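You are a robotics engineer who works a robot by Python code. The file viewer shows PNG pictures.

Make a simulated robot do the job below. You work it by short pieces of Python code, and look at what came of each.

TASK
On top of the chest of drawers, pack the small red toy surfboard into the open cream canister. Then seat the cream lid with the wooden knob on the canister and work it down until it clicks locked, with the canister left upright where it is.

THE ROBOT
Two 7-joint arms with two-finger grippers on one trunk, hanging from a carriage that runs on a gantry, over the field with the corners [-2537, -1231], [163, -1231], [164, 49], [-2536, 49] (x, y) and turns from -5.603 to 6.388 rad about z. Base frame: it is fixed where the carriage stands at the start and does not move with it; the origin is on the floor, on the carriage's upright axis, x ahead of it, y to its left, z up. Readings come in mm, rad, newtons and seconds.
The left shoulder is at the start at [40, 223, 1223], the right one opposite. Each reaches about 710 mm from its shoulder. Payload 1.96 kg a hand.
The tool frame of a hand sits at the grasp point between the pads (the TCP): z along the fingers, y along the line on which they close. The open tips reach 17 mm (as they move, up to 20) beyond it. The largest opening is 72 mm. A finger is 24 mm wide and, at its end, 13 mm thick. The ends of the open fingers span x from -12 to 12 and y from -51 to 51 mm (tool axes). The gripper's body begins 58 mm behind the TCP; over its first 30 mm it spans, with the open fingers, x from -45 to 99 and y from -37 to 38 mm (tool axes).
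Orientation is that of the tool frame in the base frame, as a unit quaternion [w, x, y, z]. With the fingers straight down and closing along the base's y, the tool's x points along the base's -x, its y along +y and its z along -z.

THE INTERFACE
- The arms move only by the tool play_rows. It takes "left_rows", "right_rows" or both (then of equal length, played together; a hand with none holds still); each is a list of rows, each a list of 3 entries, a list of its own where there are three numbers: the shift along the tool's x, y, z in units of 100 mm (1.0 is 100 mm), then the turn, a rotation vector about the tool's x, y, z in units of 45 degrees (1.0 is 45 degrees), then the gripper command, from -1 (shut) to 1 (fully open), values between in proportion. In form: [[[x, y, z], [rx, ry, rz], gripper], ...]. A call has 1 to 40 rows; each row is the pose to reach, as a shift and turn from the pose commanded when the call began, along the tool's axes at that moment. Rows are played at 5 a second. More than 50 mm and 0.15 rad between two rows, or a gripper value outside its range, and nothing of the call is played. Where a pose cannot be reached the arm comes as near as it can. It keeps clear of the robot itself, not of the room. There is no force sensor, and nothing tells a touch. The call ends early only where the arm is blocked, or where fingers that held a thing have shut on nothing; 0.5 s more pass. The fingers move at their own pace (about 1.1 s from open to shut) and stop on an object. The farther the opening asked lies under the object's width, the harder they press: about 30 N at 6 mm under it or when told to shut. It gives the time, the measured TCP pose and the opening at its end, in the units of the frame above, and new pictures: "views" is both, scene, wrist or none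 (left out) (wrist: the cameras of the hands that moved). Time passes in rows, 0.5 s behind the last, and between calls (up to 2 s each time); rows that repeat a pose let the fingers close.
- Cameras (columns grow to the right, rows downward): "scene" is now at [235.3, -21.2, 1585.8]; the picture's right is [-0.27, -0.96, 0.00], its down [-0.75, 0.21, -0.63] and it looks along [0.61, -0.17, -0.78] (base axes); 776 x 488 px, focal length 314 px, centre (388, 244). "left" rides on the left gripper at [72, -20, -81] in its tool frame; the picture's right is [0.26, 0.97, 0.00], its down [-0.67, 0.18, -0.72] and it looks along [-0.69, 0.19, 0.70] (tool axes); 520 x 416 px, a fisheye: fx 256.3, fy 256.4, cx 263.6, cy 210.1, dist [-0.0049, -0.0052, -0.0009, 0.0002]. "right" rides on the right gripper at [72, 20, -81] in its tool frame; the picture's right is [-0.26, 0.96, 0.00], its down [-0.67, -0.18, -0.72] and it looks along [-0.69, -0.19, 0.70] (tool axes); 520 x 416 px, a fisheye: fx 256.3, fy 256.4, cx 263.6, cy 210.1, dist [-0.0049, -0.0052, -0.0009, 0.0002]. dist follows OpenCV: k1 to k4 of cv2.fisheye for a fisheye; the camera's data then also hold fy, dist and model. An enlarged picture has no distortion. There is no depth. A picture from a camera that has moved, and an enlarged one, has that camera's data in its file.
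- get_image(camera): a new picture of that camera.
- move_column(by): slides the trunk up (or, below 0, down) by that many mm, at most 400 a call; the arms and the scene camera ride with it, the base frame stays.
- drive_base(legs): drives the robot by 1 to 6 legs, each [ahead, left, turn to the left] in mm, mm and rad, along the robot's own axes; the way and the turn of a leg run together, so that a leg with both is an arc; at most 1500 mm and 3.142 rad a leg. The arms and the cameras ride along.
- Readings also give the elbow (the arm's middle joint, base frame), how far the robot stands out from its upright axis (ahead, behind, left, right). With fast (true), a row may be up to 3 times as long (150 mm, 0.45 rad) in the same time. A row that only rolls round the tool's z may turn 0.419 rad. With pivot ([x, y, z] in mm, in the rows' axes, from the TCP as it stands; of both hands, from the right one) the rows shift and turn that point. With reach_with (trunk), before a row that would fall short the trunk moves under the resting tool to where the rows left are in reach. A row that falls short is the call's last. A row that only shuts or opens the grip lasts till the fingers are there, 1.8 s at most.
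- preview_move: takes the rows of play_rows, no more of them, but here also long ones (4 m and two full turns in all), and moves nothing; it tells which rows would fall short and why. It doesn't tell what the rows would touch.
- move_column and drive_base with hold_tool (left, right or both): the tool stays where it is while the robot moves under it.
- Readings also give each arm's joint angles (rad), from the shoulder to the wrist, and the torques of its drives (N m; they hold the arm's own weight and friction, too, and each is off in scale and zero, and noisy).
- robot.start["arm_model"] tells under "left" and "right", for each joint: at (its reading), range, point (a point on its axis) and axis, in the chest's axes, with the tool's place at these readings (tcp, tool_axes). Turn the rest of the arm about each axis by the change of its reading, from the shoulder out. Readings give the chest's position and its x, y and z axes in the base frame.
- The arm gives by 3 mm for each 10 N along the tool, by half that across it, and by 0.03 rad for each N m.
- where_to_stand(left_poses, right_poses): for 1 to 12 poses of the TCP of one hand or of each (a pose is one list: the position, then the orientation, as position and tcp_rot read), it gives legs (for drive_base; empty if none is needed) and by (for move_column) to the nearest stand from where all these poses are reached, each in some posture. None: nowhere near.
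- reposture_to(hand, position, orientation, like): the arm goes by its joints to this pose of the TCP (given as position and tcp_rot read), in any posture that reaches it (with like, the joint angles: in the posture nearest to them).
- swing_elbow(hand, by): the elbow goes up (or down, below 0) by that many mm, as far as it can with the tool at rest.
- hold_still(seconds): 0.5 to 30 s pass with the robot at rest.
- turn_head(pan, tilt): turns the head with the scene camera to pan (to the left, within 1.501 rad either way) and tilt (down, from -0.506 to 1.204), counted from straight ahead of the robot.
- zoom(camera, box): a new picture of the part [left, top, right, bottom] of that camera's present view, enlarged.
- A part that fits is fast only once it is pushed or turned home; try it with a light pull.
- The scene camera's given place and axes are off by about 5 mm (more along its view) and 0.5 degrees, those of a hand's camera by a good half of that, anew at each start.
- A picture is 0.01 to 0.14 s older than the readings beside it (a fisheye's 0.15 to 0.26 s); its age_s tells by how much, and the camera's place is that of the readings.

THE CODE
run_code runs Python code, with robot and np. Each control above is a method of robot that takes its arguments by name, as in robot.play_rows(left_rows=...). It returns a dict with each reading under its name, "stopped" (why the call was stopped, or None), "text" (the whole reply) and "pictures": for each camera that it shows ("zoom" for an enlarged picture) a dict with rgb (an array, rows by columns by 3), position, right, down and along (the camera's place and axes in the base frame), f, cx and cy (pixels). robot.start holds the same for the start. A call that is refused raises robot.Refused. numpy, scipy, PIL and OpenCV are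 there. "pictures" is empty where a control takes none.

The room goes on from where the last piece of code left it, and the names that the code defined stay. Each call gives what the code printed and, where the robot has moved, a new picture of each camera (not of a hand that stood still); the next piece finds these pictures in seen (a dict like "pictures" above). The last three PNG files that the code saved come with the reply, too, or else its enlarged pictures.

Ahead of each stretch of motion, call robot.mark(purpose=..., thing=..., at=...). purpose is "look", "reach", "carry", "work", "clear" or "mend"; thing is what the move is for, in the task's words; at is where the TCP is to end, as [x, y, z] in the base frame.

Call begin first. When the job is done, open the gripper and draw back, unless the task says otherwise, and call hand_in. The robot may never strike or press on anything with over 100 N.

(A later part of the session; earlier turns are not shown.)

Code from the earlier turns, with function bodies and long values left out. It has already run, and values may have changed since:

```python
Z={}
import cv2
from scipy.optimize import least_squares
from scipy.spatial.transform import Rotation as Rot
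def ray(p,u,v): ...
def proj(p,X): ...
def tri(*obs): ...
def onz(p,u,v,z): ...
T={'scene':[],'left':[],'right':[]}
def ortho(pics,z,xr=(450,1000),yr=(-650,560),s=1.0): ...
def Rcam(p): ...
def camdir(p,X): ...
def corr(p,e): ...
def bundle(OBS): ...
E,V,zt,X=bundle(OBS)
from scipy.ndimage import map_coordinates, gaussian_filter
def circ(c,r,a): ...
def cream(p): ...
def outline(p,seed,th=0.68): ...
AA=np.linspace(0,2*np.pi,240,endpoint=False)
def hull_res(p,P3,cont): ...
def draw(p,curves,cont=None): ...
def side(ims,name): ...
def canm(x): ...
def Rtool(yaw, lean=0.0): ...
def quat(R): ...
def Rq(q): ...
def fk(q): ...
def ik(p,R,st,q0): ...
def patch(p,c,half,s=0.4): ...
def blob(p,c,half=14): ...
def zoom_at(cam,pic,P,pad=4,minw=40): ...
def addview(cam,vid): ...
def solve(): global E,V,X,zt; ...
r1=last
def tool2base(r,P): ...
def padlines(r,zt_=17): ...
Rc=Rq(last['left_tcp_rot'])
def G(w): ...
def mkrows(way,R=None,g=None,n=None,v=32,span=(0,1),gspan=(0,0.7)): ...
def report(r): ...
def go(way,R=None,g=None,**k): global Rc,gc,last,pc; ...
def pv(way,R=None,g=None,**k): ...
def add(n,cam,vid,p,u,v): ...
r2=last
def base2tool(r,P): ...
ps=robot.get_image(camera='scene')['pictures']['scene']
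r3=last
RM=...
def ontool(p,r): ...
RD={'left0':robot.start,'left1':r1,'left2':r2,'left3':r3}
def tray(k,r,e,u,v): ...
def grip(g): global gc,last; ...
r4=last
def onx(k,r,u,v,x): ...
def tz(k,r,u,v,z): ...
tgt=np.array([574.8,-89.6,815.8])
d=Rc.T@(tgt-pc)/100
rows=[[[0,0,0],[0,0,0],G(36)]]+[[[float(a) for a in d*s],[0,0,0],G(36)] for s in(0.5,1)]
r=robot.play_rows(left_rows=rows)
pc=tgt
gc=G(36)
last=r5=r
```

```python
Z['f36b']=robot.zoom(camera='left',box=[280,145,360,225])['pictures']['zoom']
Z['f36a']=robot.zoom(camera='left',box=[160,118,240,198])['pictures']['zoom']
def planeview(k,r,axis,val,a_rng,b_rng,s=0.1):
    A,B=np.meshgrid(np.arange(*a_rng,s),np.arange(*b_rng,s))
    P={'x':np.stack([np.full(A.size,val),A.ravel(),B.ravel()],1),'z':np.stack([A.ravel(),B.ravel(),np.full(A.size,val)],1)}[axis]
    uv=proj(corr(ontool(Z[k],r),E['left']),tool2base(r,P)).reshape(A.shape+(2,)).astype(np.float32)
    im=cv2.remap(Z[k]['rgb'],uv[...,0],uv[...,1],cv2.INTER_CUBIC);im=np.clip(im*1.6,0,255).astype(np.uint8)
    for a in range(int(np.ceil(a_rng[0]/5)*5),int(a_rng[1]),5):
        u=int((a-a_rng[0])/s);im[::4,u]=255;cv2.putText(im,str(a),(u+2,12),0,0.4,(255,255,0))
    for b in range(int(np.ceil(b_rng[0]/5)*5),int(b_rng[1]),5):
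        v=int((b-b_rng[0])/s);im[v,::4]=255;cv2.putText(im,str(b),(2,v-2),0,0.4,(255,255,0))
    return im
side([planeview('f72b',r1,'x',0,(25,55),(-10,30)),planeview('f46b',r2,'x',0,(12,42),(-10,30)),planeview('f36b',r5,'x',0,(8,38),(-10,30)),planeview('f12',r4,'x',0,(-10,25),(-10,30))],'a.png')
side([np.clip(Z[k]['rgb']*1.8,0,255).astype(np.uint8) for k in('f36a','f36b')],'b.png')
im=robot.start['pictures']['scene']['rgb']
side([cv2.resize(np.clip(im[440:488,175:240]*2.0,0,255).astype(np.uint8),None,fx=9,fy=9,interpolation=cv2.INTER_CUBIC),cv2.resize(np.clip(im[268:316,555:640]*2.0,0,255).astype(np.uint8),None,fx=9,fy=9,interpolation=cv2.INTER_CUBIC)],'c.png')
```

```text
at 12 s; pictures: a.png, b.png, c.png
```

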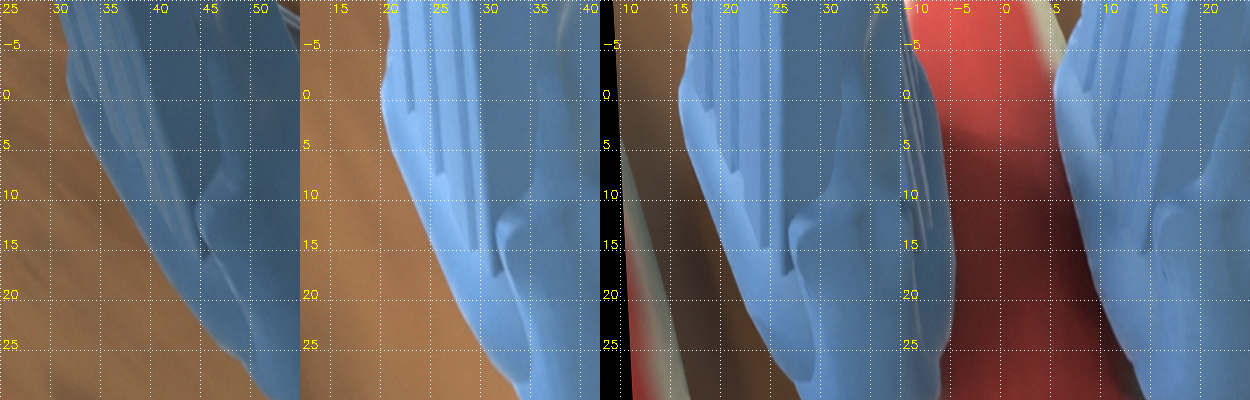

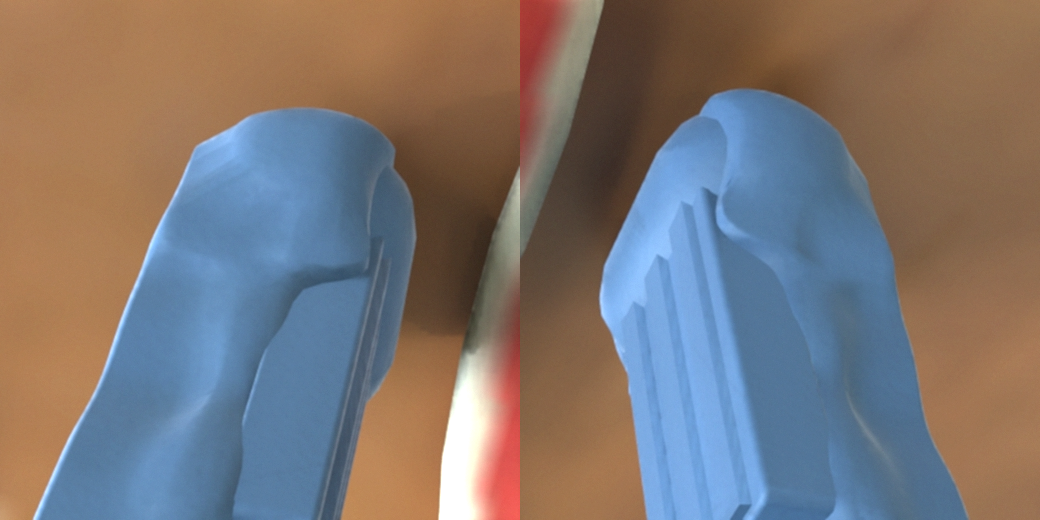

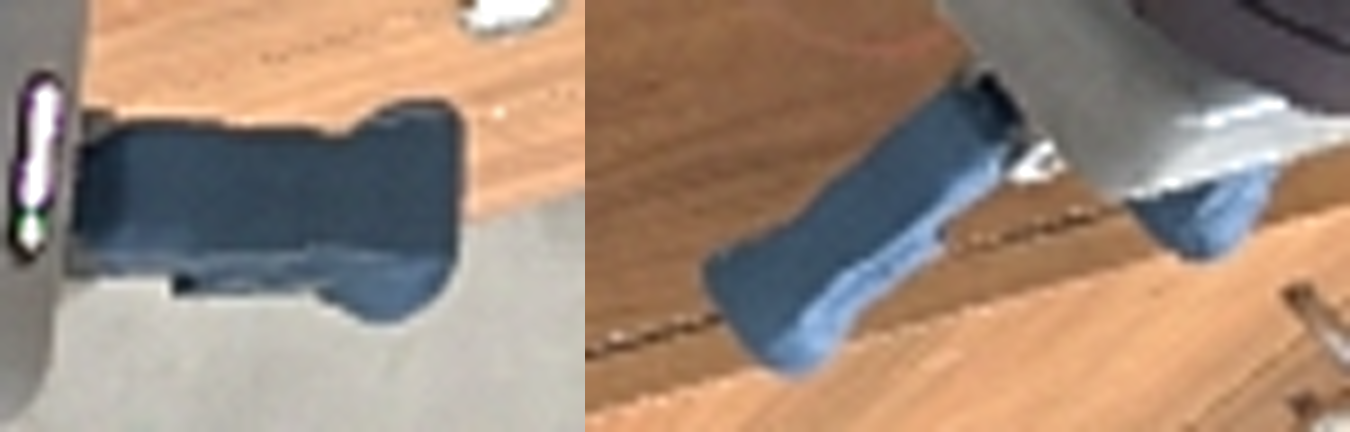

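```python
robot.mark(purpose='reach',thing='small red toy surfboard',at=[575.5,-90.3,820])
r=robot.play_rows(left_rows=[[[0,0,0],[0,0,0],G(w)] for w in(24,18,12)]);gc=G(12);last=r6=r;report(r)
print(fk(np.array(r6['left_joint angles']))[0])
Z['L6surf']=robot.zoom(camera='left',box=[150,60,370,280])['pictures']['zoom']
```

```text
t 13.7 stopped stopped in row 1 (left hand): the held thing left the tool; the commanded pose is now the measured one pos [575.1, -89.5, 820.1] cmd [574.8 -89.6 815.8] err [0.3 0.1 4.3] rot err [0.0028 0.0003 0.0026] w 21.9
  q [1.831, 0.112, -0.105, 1.749, -0.072, -0.084, -0.55] tau [11.77, -0.92, -0.54, -1.29, 0.04, 0.03, 0.05] chest [153.0, 36.1, 1222.1]
[ 343.8854  275.9944 -402.8272]
at 14 s; pictures: scene, left, 122_zoom.png
```

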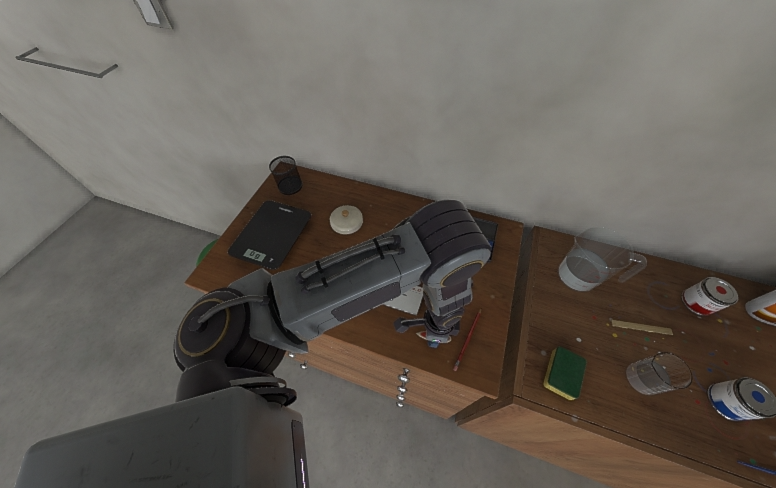

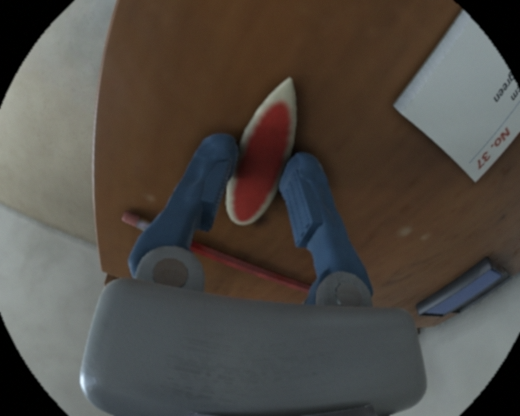

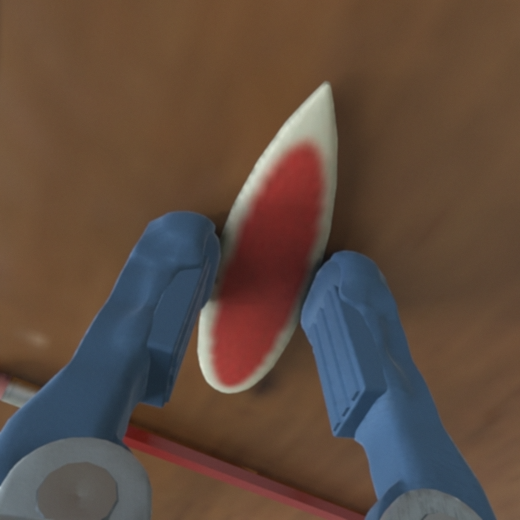

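```python
pc=np.array([575.3,-90,820.3]);Rc=Rq(r6['left_tcp_rot'])
r=robot.play_rows(left_rows=[[[0,0,0.02],[0,0,0],G(11)] for w in range(3)]);gc=G(11);pc=pc+Rc[:,2]*2;last=r7=r;report(r)
print(fk(np.array(r7['left_joint angles']))[0])
Z['L7surf']=robot.zoom(camera='left',box=[150,60,370,280])['pictures']['zoom']
```

```text
t 14.8 stopped None pos [576.8, -90.4, 822.1] cmd [575.3 -90.  818.3] err [ 1.5 -0.4  3.8] rot err [-0.0041 -0.0018 -0.0015] w 9.8
  q [1.838, 0.112, -0.106, 1.756, -0.073, -0.08, -0.552] tau [8.88, 0.36, -1.09, -0.93, 0.22, 0.18, -0.03] chest [153.6, 35.4, 1222.9]
[ 344.2843  275.9147 -401.0288]
at 15 s; pictures: scene, left, 125_zoom.png
```

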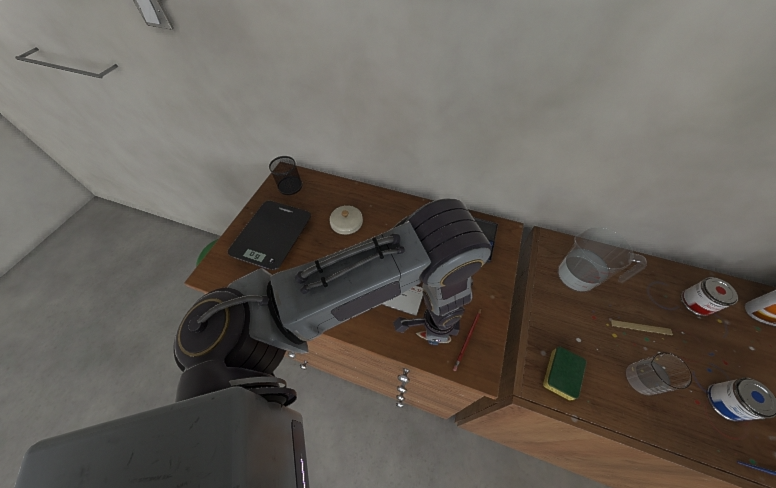

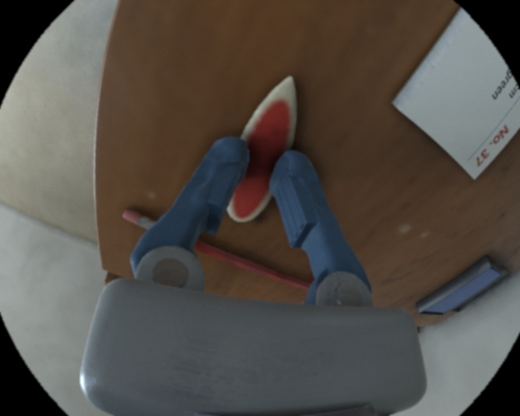

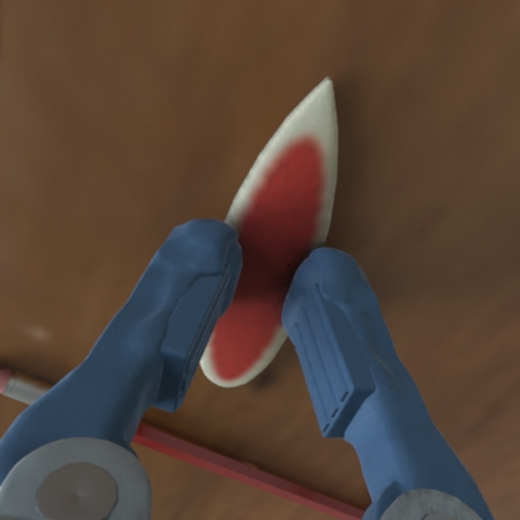

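```python
Z['f11']=robot.zoom(camera='left',box=[205,115,325,235])['pictures']['zoom']
side([Z['f12']['rgb'],Z['f11']['rgb'],np.clip(128+3*(Z['f11']['rgb'].astype(int)-Z['f12']['rgb']),0,255).astype(np.uint8)],'a.png')
side([planeview('L6surf',r6,'z',17,(-50,50),(-30,30),0.15),planeview('L7surf',r7,'z',18.8,(-50,50),(-30,30),0.15)],'b.png')
print(r7['text'])
```

```text
t: 14.8
left_position: [576.8, -90.4, 822.1]
left_tcp_rot: [0.001, 0.64, 0.769, 0.0]
left_gripper_width: 9.8
left_joint angles: [1.838, 0.112, -0.106, 1.756, -0.073, -0.08, -0.552]
left_joint torques: [8.88, 0.36, -1.09, -0.93, 0.22, 0.18, -0.03]
left_elbow: [529.1, -63.0, 1266.9]
right_position: [30.7, -533.5, 1127.2]
right_tcp_rot: [0.0, 0.464, 0.886, 0.0]
right_gripper_width: 71.9
right_joint angles: [2.609, 0.251, -0.478, 1.566, -0.079, -0.991, -0.468]
right_joint torques: [7.6, -5.26, -0.35, -3.38, 0.15, 0.01, -0.01]
right_elbow: [13.2, -287.1, 1426.1]
left joints allow a turn about the tool's z of: [2.793, -4.189]
trunk travel left (down, up): [-546.0, 294.0]
robot x, y, heading: [152.7, 31.1, -0.962]
stands out: [445.0, 94.0, 320.0, 475.0]
chest position: [153.6, 35.4, 1222.9]
chest axes: [[0.5689, -0.8224, 0.0003], [0.8224, 0.5689, 0.0002], [-0.0003, 0.0002, 1.0]]
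head pan, tilt: [1.3, 0.981]
at 15 s; pictures: a.png, b.png
```

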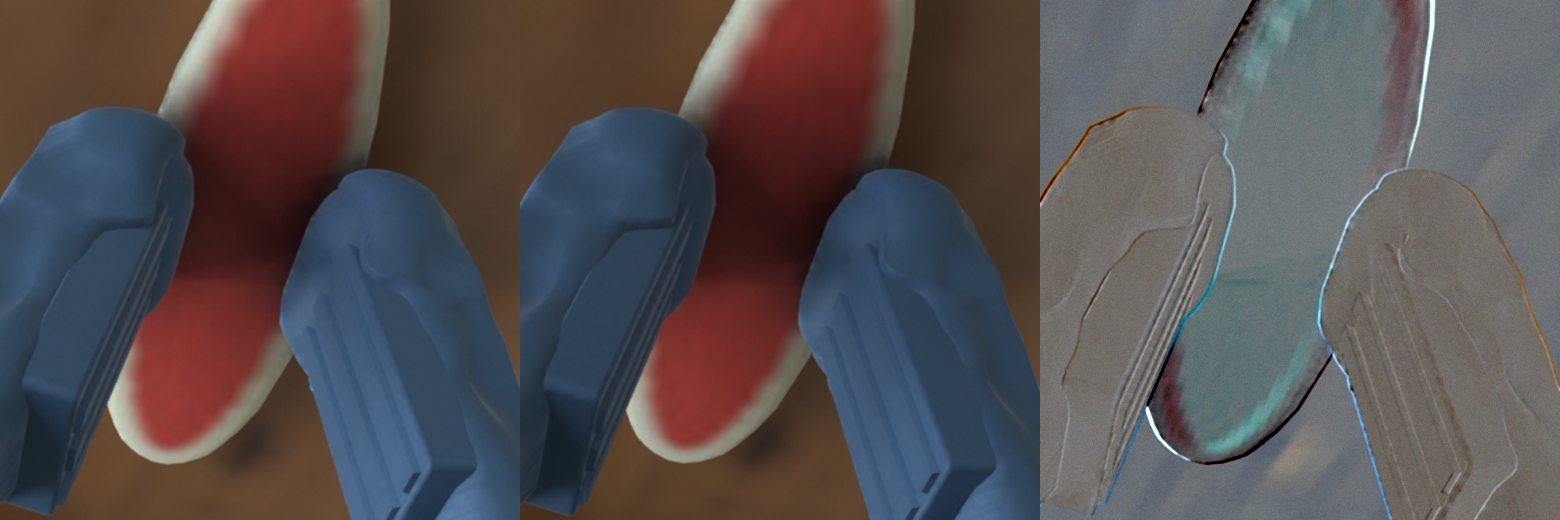

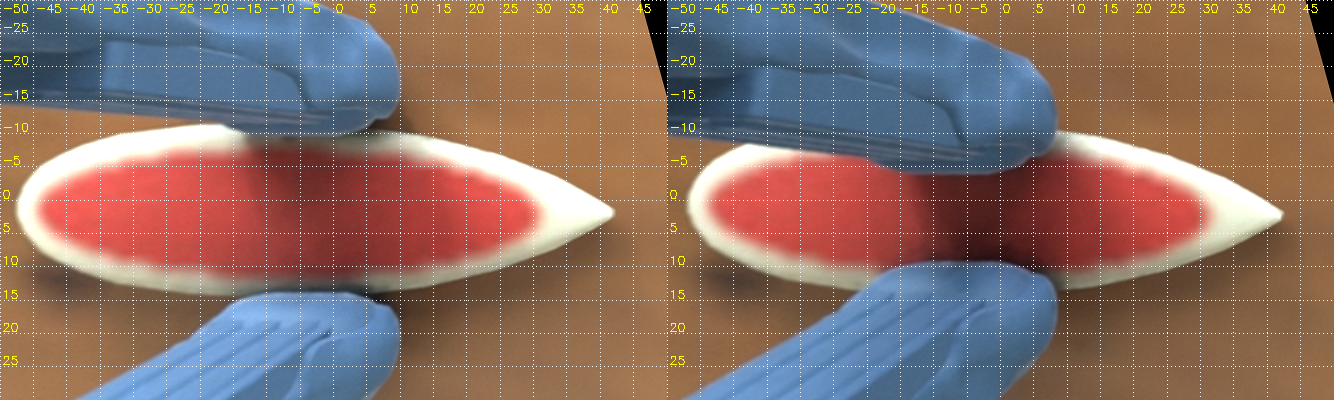

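```python
Z['hubL']=robot.zoom(camera='left',box=[130,235,210,315])['pictures']['zoom']
Z['hubR']=robot.zoom(camera='left',box=[308,253,388,333])['pictures']['zoom']
side([np.clip(Z[k]['rgb']*1.8,0,255).astype(np.uint8) for k in('hubL','hubR')],'a.png')
def crop(k,u,v,w=260,s=2): 
    return cv2.resize(np.clip(Z[k]['rgb'][v:v+w,u:u+w]*1.8,0,255).astype(np.uint8),None,fx=s,fy=s,interpolation=cv2.INTER_CUBIC)
side([crop('f72a',160,80),crop('f46a',190,80),crop('f12',0,80)],'b.png')
side([crop('f72b',100,60),crop('f46b',100,60),crop('f12',260,150)],'c.png')
# board: heights of red patch centroid and outline
for nm,fn in[('red',lambda im:(im[...,0]>2.1*im[...,1])&(im[...,0]>50))]:
    ob=[]
    for k,cam,vid,seed in [('surf','scene','scene0',(400,240)),('Rsurf','right','right0',(195,297)),('Lsurf','left','left0',(305,283)),('S1surf','scene','scene1',(400,225)),('L1surf','left','left1',(250,315)),('L2surf','left','left2',(270,320))]:
        p=corr(ontool(Z[k],RD[vid]) if cam=='left' else Z[k],E[cam]+V[vid]);im=gaussian_filter(p['rgb'].astype(float),(.7,.7,0))
        m=fn(im).astype(np.uint8);n,l=cv2.connectedComponents(m);vv,uu=np.nonzero(l==l[seed[1],seed[0]])
        W=np.array([onz(p,u,v,805) for u,v in zip(uu[::3],vv[::3])]);ax=np.array([[-.179,.984,0],[.984,.179,0]]);w=W@ax.T
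        c=(np.percentile(w,0.3,axis=0)+np.percentile(w,99.7,axis=0))/2@ax+[0,0,805]
        ob.append((p,*proj(p,c)[0]))
    print(nm,tri(*ob),'table',zt[0])
```

```text
red (array([577.2, -93.7, 803.7]), [0.3, 0.1, 0.5, 0.1, 0.2, 0.8]) table 800.0486004571925
at 15 s; pictures: a.png, b.png, c.png
```

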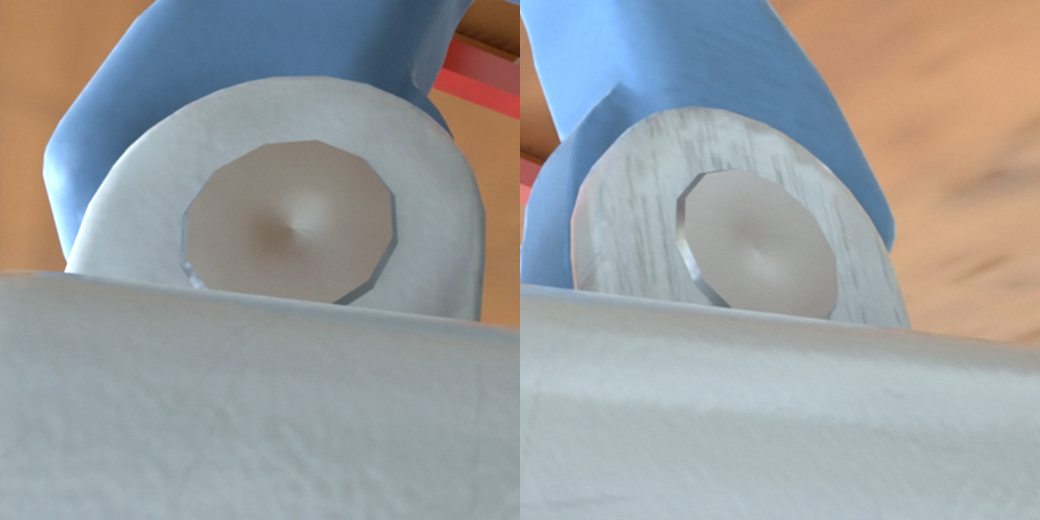

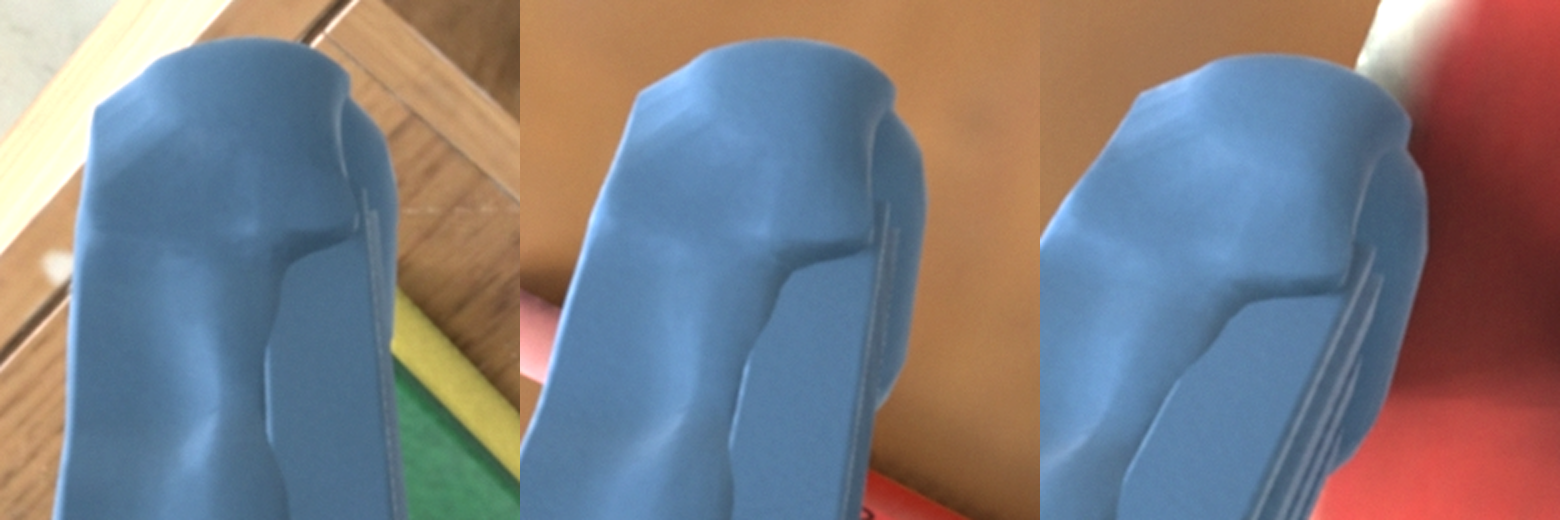

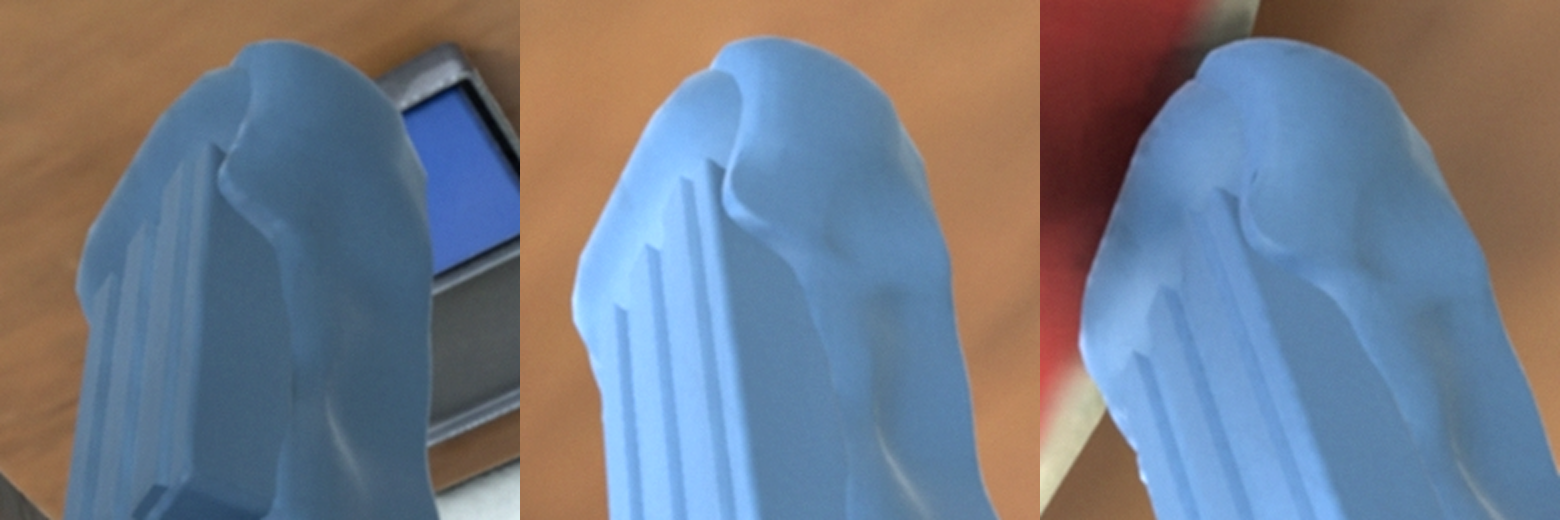

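```python
def cproj(k,P,cp,Rm):
    p=Z[k];c=(np.atleast_2d(P)-cp)@Rm;return np.stack([p['cx']+p['f']*c[:,0]/c[:,2],p['cy']+p['f']*c[:,1]/c[:,2]],1)
def fing(P,ang,sgn,hub):
    P=np.atleast_2d(P).astype(float);y=P[:,1]-hub[1];z=P[:,2]-hub[2];c,s=np.cos(ang),np.sin(ang)
    return np.stack([P[:,0],sgn*(hub[1]+c*y+s*z),hub[2]-s*y+c*z],1)
FE={'oc':[('f72a',0,-1,208,133),('f46a',1,-1,249,126.5),('f12',2,-1,50,127)],
'ic':[('f72a',0,-1,338.5,193),('f46a',1,-1,365.5,201),('f12',2,-1,152.5,223),('f72b',0,1,210.5,155),('f46b',1,1,203.5,164),('f12',2,1,365,271.5)],
'rib':[('f72a',0,-1,346,184),('f46a',1,-1,373,181.5),('f12',2,-1,164,203),('f72b',0,1,206,132),('f46b',1,1,194.5,139),('f12',2,1,348.5,243)],
'pp':[('f72b',0,1,192,305),('f46b',1,1,220,335),('f12',2,1,430,470),('f12',2,-1,76,394)],
'pm':[('f72b',0,1,127,388),('f46b',1,1,152,428),('f72a',0,-1,353,458),('f46a',1,-1,333,474),('f12',2,-1,53,513)]}
def unp(x): return np.r_[x[:2],-82.5],RM@Rot.from_rotvec(x[2:5]).as_matrix(),x[5:8],[x[8],0,x[9]],dict(zip(FE,x[10:].reshape(-1,3)))
def f(x):
    cp,Rm,hub,an,F=unp(x);r=[]
    for n in FE:
        for k,i,sg,u,v in FE[n]: r+=list((cproj(k,fing(F[n],an[i],sg,hub),cp,Rm)[0]-[u,v])/2)
    r+=list((cproj('hubL',hub*[1,-1,1],cp,Rm)[0]-[292,230])/2)+list((cproj('hubR',hub,cp,Rm)[0]-[237,245])/2)
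    r+=list((x[2:5]-E['left'][3:])/.004)+[(F['pp'][0]+F['pm'][0])/.1,(F['pp'][1]-F['pm'][1])/.2,(F['pp'][2]-F['pm'][2])/.2]
    r+=[(fing(F['oc'],an[0],1,hub)[0,1]-51)/.5,(fing(F['rib'],an[0],1,hub)[0,1]-35.85)/1]
    return np.array(r)
s=least_squares(f,np.r_[67,-17,0,0,0,13,20,-52,.2,-.25,9,38,9,10,26,3,7,24,5,7.5,23,-23,-7.5,23,-23])
cp,Rm,hub,an,F=unp(s.x);print(s.cost,cp,s.x[2:5],hub,an,F)
def bluemask(k):
    im=gaussian_filter(Z[k]['rgb'].astype(float),(.8,.8,0));return ((im[...,2]-im[...,0])>0.08*(im[...,2]+im[...,0])).astype(np.float32)
gx,gy,gz=np.arange(-15,15.01,.25),np.arange(19,42,.15),np.arange(-2,24,.2)
GP=np.stack(np.meshgrid(gx,gy,gz,indexing='ij'),-1).reshape(-1,3)
a36=least_squares(lambda a:cproj('f36a',fing(F['oc'],a[0],-1,hub),cp,Rm)[0]-[196,147],[0.]).x[0]
a22=least_squares(lambda a:cproj('L6surf',fing(F['oc'],a[0],-1,hub),cp,Rm)[0]-[149.5,222.5],[0.]).x[0];print(a36,a22)
keep=GP
for k,a_,sg in[('f72a',an[0],-1),('f72b',an[0],1),('f46a',0,-1),('f46b',0,1),('f12',an[2],-1),('f12',an[2],1),('f36a',a36,-1),('f36b',a36,1)]:
    m=bluemask(k)
    for mx in(1,-1):
        uv=cproj(k,fing(keep*[mx,1,1],a_,sg,hub),cp,Rm);keep=keep[map_coordinates(m,[uv[:,1],uv[:,0]],order=1,mode='nearest')>.5]
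H=fing(keep,a22,1,hub)
ims=[]
for p in(0,30,45,58,75):
    d=np.array([np.sin(np.radians(p)),0,np.cos(np.radians(p))]);h=H@d;im=np.full((420,380,3),255,np.uint8)
    for y,hh in zip(H[::3,1],h[::3]):
        u,v=int((y-8)*15),int((hh+2)*15)
        if 0<=u<378 and 0<=v<418: im[v:v+2,u:u+2]=(60,90,200)
    for y in range(10,34,2): im[::3,int((y-8)*15)]=0;cv2.putText(im,str(y),(int((y-8)*15),410),0,.35,(0,0,0))
    for z in range(0,25,2): im[int((z+2)*15),::3]=0;cv2.putText(im,str(z),(0,int((z+2)*15)),0,.35,(0,0,0))
    ims.append(im)
side(ims[:4],'a.png')
```

```text
29.594128496420325 [ 65.7288 -16.1812 -82.5   ] [-0.0001  0.0001 -0.0009] [  9.5645  24.1425 -53.1211] [np.float64(0.2094910224774679), 0, np.float64(-0.2642929135749496)] {'oc': array([ 8.3354, 38.3853,  8.7885]), 'ic': array([ 8.3011, 24.5111, -0.0772]), 'rib': array([ 8.0516, 24.2385,  4.0108]), 'pp': array([  7.3325,  22.3427, -24.0073]), 'pm': array([ -7.3325,  22.1893, -23.92  ])}
-0.07709483214574785 -0.1871813628667407
at 15 s; pictures: a.png
```

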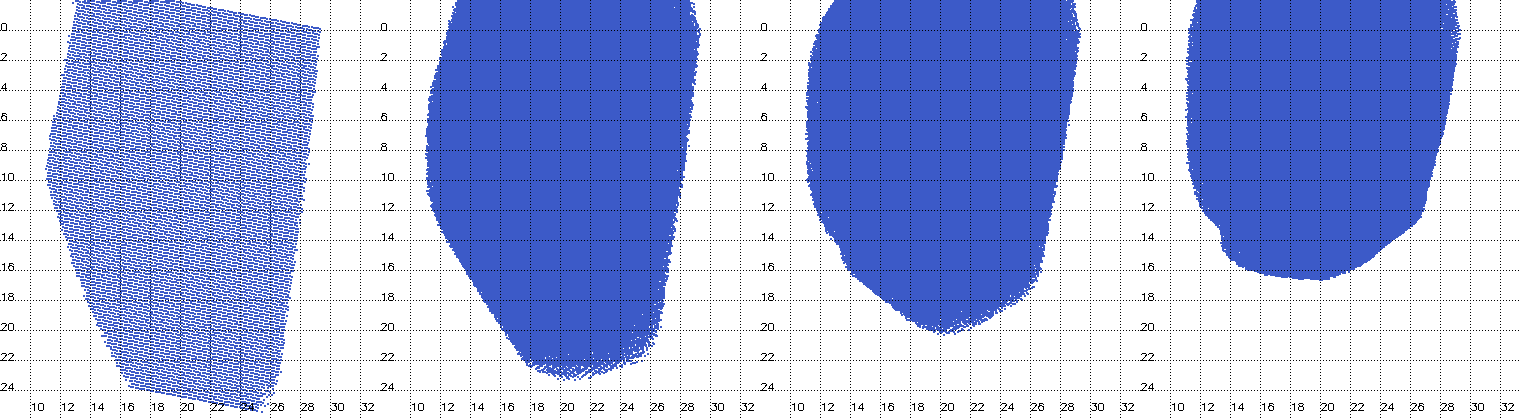

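```python
ps=robot.get_image(camera='scene')['pictures']['scene']
Z['Sedge']=zoom_at('scene',ps,np.array([[450,-170,800],[450,40,800],[600,-170,800],[600,40,800.]]))
def edge_x(pics,ys,z=800):
    out=[]
    for y in ys:
        xs=np.arange(475,520,.25)
        for p in pics:
            uv=proj(p,np.stack([xs,np.full(xs.size,y),np.full(xs.size,z)],1));h,w=p['rgb'].shape[:2]
            if uv.min()>1 and uv[:,0].max()<w-2 and uv[:,1].max()<h-2:
                g=map_coordinates(gaussian_filter(p['rgb'].astype(float).sum(2),1),[uv[:,1],uv[:,0]],order=1);out.append((y,float(xs[np.gradient(g).argmin()])));break
    return out
ys=[-120,-90,-60,-30,0,30]
print(edge_x([corr(Z['Sedge'],E['scene'])],ys))
print(edge_x([corr(t,E['scene']+V['scene0']) for t in T['scene']],ys))
print(edge_x([corr(ontool(t,robot.start),E['left']+V['left0']) for t in T['left']],ys))
print(edge_x([corr(t,E['right']+V['right0']) for t in T['right']],ys))
Z['Ledge']=robot.zoom(camera='left',box=[20,10,220,210])['pictures']['zoom']
print(edge_x([corr(ontool(Z['Ledge'],r7),E['left'])],ys))
side([Z['Sedge']['rgb'],Z['Ledge']['rgb']],'a.png')
def row_to(p,R,g=None):
    return [[float(a) for a in Rc.T@(np.array(p)-pc)/100],[float(a) for a in Rot.from_matrix(Rc.T@R).as_rotvec()/(np.pi/4)],float(gc if g is None else g)]
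for lean in(25,40):
    print(robot.preview_move(left_rows=[row_to([525,-76,820],Rtool(-130)),row_to([510,-32,820],Rtool(-180)),row_to([482,-32,803],Rtool(-180,lean)),row_to([490,-32,900],Rtool(-170,lean)),row_to([574,190,980],Rtool(-90)),row_to([574,190,860],Rtool(-90))])['text'])
```

```text
[(-120, 492.25), (-90, 492.5), (-60, 492.5), (-30, 492.75), (0, 492.75), (30, 492.75)]
[(-120, 492.25), (-90, 492.25), (-60, 492.25), (-30, 492.5), (0, 492.25), (30, 492.5)]
[(-120, 493.75), (-90, 492.25), (-60, 492.0), (-30, 492.0), (0, 492.25), (30, 493.75)]
[(-120, 491.25), (-90, 491.25), (-60, 491.75), (-30, 492.5), (0, 492.25), (30, 492.25)]
[(-120, 492.75), (-90, 493.0), (-60, 493.0), (-30, 491.75)]
left hand would fall short: row 5, 6 (row 5: joint 4 at its end (1 is at the shoulder); short by 198.0 mm and 1.152 rad; another posture of the arm reaches the last pose; with reach_with the robot looks for a place from which the rows are in reach)
left hand would fall short: row 5, 6 (row 5: joint 4, 5 at its end (1 is at the shoulder); short by 182.0 mm and 1.117 rad; another posture of the arm reaches the last pose; with reach_with the robot looks for a place from which the rows are in reach)
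at 15 s; pictures: scene, a.png
```

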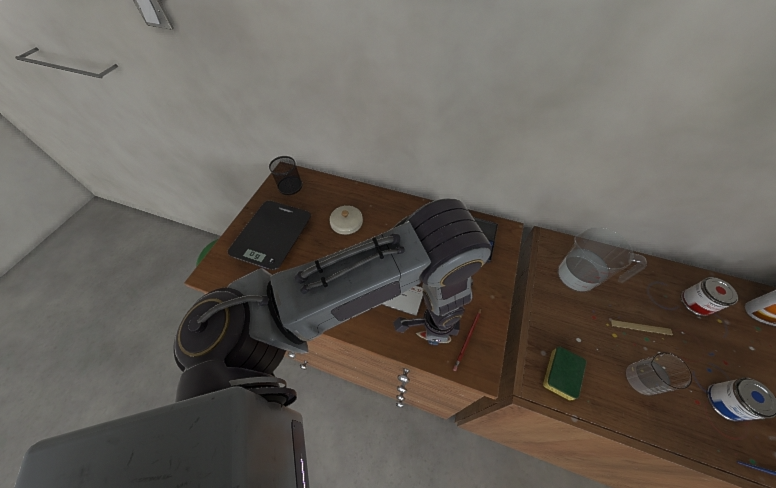

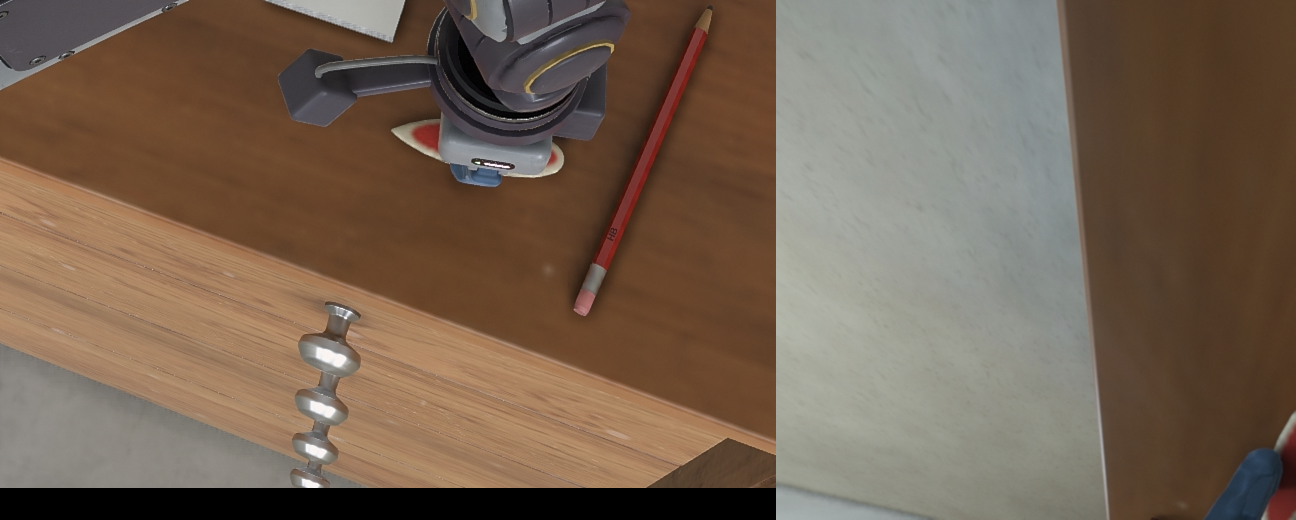

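```python
def pvl(L): 
    t=robot.preview_move(left_rows=[row_to(p,R) for p,R in L])['text'];print(t)
base=[([525,-76,820],Rtool(-130)),([508,-32,820],Rtool(-180)),([474,-32,803],Rtool(-180,30)),([500,-32,880],Rtool(-170,25))]
pvl(base+[([590,60,950],Rtool(-110)),([576,190,965],Rtool(-70)),([576,190,860],Rtool(-70))])
pvl(base+[([620,60,950],Rtool(-110)),([576,190,965],Rtool(-40)),([576,190,860],Rtool(-40))])
pvl([([600,60,950],Rtool(-70)),([576,198,965],Rtool(-50)),([576,198,860],Rtool(-50)),([576,198,940],Rtool(-50)),([750,240,930],Rtool(-30)),([838,260,880],Rtool(-20)),([838,260,843],Rtool(-20))])
st=np.array([153,36,1222.3,-0.966]);q=np.array(r7['left_joint angles'])
for p,R in base+[([590,60,950],Rtool(-110)),([576,190,965],Rtool(-70)),([576,190,860],Rtool(-70)),([838,260,843],Rtool(-20))]:
    q,e,el=ik(p,R,st,q);print('  ',q.round(2),round(e,1),el.round(0))
```

```text
every row is in reach
every row is in reach
every row is in reach
   [ 1.83  0.32  0.21  1.92  0.29  0.09 -1.53] 0.0 [ 562.  -32. 1260.]
   [ 1.84  0.21  0.03  2.08  0.08  0.24 -2.35] 0.0 [ 548.  -47. 1264.]
   [ 1.46 -0.1   0.45  2.03  1.14  0.58 -1.53] 0.0 [ 473. -100. 1170.]
   [ 1.85  0.09  0.48  2.3   0.99  0.4  -1.57] 0.0 [ 513.  -76. 1270.]
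   [ 2.35  0.21 -0.68  2.33 -0.34 -0.05 -1.57] 0.0 [ 528.   10. 1383.]
   [ 2.18  0.38 -1.27  2.41 -0.81 -0.02 -1.4 ] 0.0 [ 571.   39. 1348.]
   [ 1.85  0.61 -0.85  2.17 -0.69  0.24 -1.26] 0.0 [ 609.   61. 1259.]
   [ 0.85  1.13  0.67  0.21 -0.   -1.07 -0.61] 0.6 [ 593.  193. 1122.]
at 15 s; pictures: scene
```

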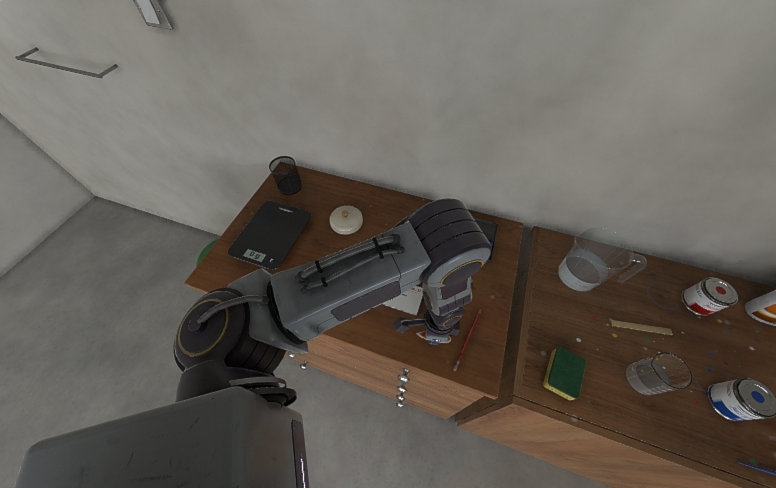

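```python
rho=57.6;PV=pc+rho*np.array([Rc[0,0],Rc[1,0],0]);yaw0=-79.6
def arc(y0,y1,n,z):
    global pc,Rc,last
    rows=[]
    for i in range(1,n+1):
        t=i/n;s=0.5*t+0.5*t*t*(3-2*t);R=Rtool(y0+(y1-y0)*s);p=PV-rho*R[:,0];p[2]=z;rows.append(row_to(p,R))
    r=robot.play_rows(left_rows=rows);pc,Rc,last=p,R,r;report(r);return r
robot.mark(purpose='work',thing='small red toy surfboard',at=[507.5,-33,822])
r8=arc(yaw0,-135,10,819.2)
print(fk(np.array(r8['left_joint angles']))[0])
Z['L8surf']=robot.zoom(camera='left',box=[150,60,370,280])['pictures']['zoom']
```

```text
t 17.5 stopped None pos [528.0, -75.9, 822.7] cmd [524.  -74.1 819.2] err [ 4.  -1.8  3.5] rot err [-0.0085 -0.0057  0.0031] w 11.1
  q [1.833, -0.131, -0.213, 1.936, -0.239, 0.106, -1.34] tau [7.14, -0.61, 0.05, 1.93, -0.8, -0.79, -0.02] chest [153.6, 34.9, 1222.7]
[ 303.9774  243.185  -400.9478]
at 17 s; pictures: scene, left, 141_zoom.png
```

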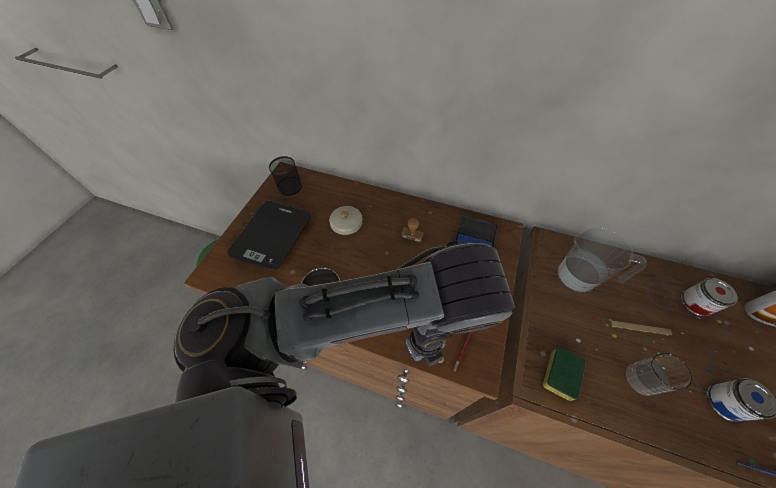

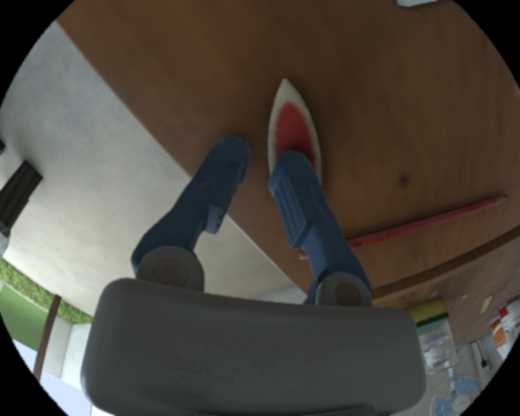

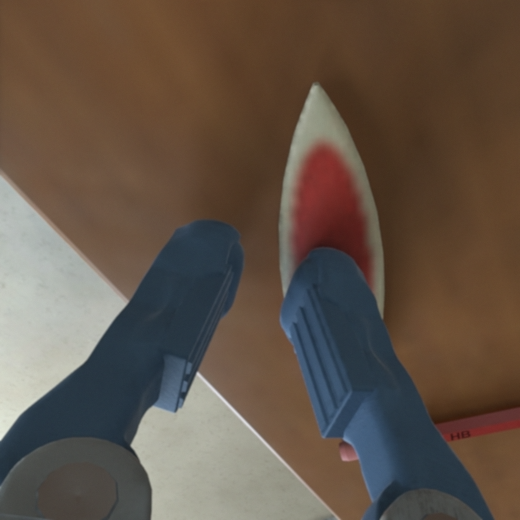

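```python
def hand(p,r):
    q=dict(p);R=Rq(r['left_tcp_rot']);q['position']=np.array(r['left_position'])+R@np.array([66.2,-16.2,-82.5]);q['right'],q['down'],q['along']=(R@RM@Rot.from_rotvec([-0.0006,0.0015,0]).as_matrix()).T;return q
def grid(im,c,half,s,step=10):
    im=im.copy()
    for x in range(int(np.ceil((c[0]-half)/step)*step),int(c[0]+half),step):
        v=int((c[0]+half-x)/s);im[min(v,im.shape[0]-1),::4]=255;cv2.putText(im,str(x),(2,v-2),0,.35,(255,255,0))
    for y in range(int(np.ceil((c[1]-half)/step)*step),int(c[1]+half),step):
        u=int((c[1]+half-y)/s);im[::4,min(u,im.shape[1]-1)]=255;cv2.putText(im,str(y),(u+2,10),0,.35,(255,255,0))
    return im
def top(p,c,half,s=0.2): return grid(patch(p,c,half,s)[0],c,half,s)
Z['S8']=zoom_at('scene',ps,circ([535,-80,810],70,AA))
side([top(hand(Z['L8surf'],r8),[535,-85,803],65),top(corr(Z['S8'],E['scene']),[535,-85,802],65)],'a.png')
```

```text
at 17 s; pictures: a.png
```

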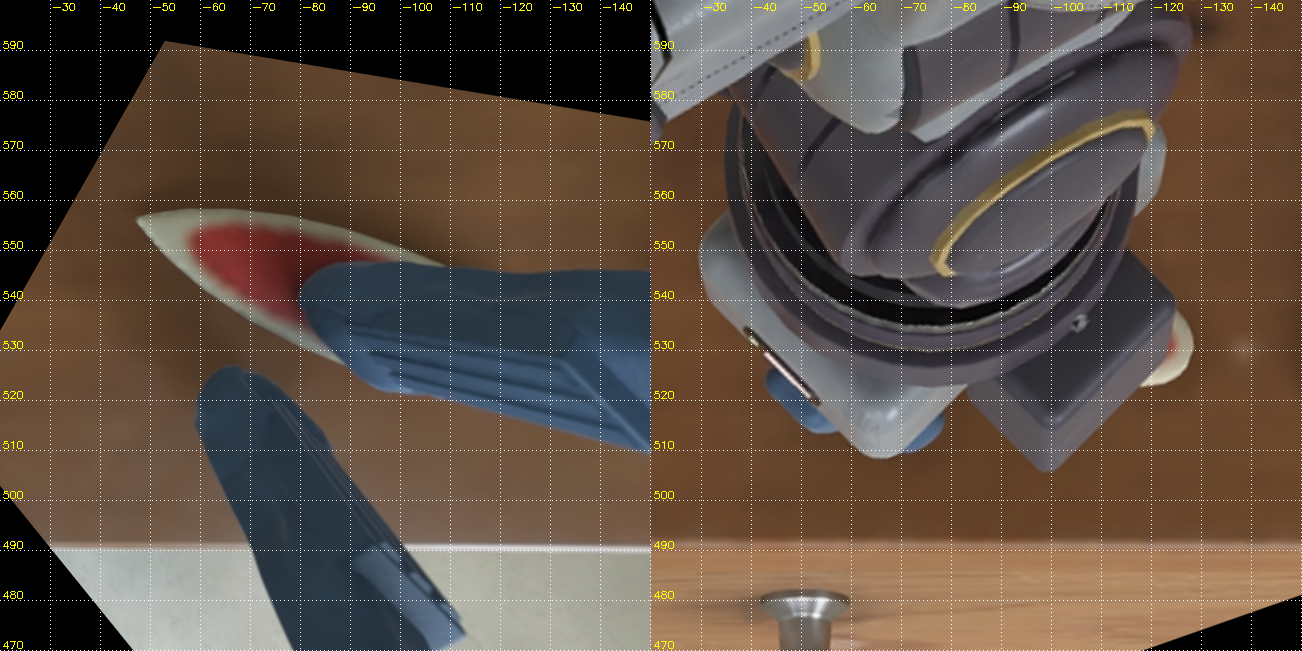

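```python
robot.mark(purpose='mend',thing='small red toy surfboard',at=[541.6,-90.3,820])
cm=np.array([541.2,-89.6,819.2]);p0=np.array([526.5,-75.5,826.])
rows=[row_to(p0,Rc,G(27))]
for s_,z in[(.2,827),(.5,827.5),(.8,827),(1,825),(1,821.5),(1,819.2)]:
    p=p0+(cm-p0)*s_;p[2]=z;R=Rtool(-135+26.6*s_);rows.append(row_to(p,R,G(27)))
r=robot.play_rows(left_rows=rows);pc,Rc,gc=p,R,G(27);last=r9=r;report(r)
print(fk(np.array(r['left_joint angles']))[0])
Z['L9surf']=robot.zoom(camera='left',box=[150,60,370,280])['pictures']['zoom']
side([Z['L9surf']['rgb'],top(hand(Z['L9surf'],r9),[535,-85,803],65)],'a.png')
```

```text
t 19.2 stopped None pos [541.6, -90.9, 820.6] cmd [541.2 -89.6 819.2] err [ 0.4 -1.3  1.4] rot err [-0.0021 -0.004   0.0001] w 27.2
  q [1.834, -0.044, -0.15, 1.845, -0.154, 0.01, -0.925] tau [11.49, -0.29, -1.13, -0.74, 0.05, 0.11, -0.03] chest [153.1, 35.6, 1223.4]
[ 324.8204  247.5721 -402.8152]
at 19 s; pictures: scene, left, a.png
```

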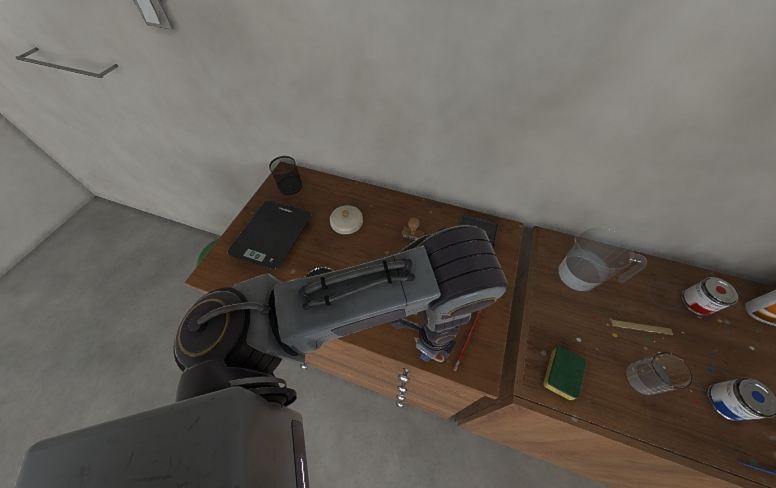

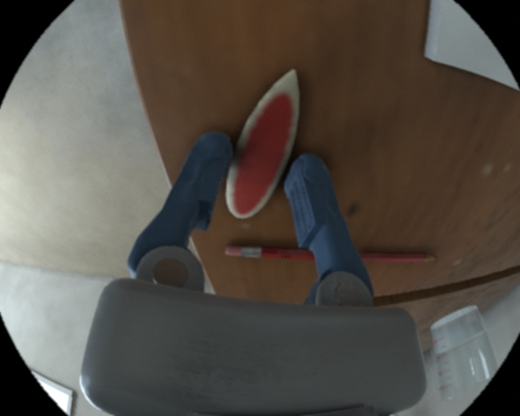

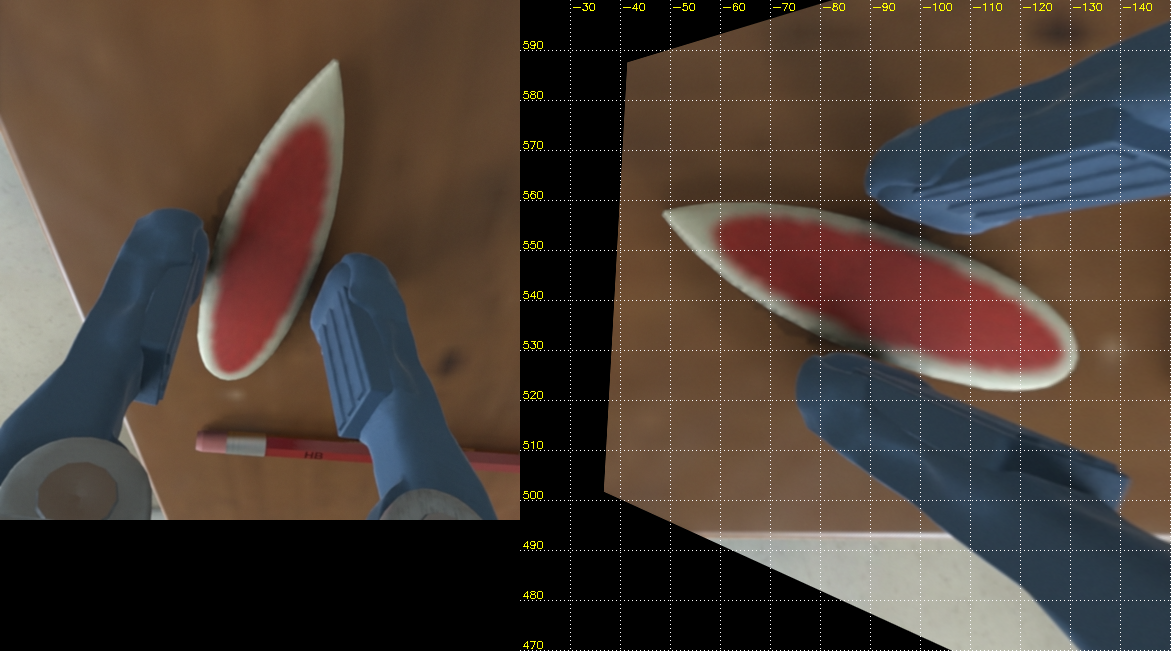

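```python
rho=55;PV=pc+rho*np.array([Rc[0,0],Rc[1,0],0])
robot.mark(purpose='work',thing='small red toy surfboard',at=[503.5,-37.5,820])
r10=arc(-108.4,-148,8,819.7)
print(fk(np.array(last['left_joint angles']))[0])
Z['L10']=robot.zoom(camera='left',box=[150,60,370,280])['pictures']['zoom']
side([Z['L10']['rgb'],top(hand(Z['L10'],last),[515,-65,803],65)],'a.png')
```

```text
t 21.3 stopped None pos [512.1, -67.1, 820.8] cmd [511.9 -66.6 819.7] err [ 0.2 -0.5  1.1] rot err [-0.0025  0.0014  0.0008] w 26.7
  q [1.817, -0.187, -0.237, 1.979, -0.283, 0.152, -1.539] tau [9.21, 0.06, -2.33, 1.18, 0.42, -0.44, -0.06] chest [153.2, 35.1, 1223.4]
[ 288.34    236.3883 -403.143 ]
at 21 s; pictures: scene, left, a.png
```

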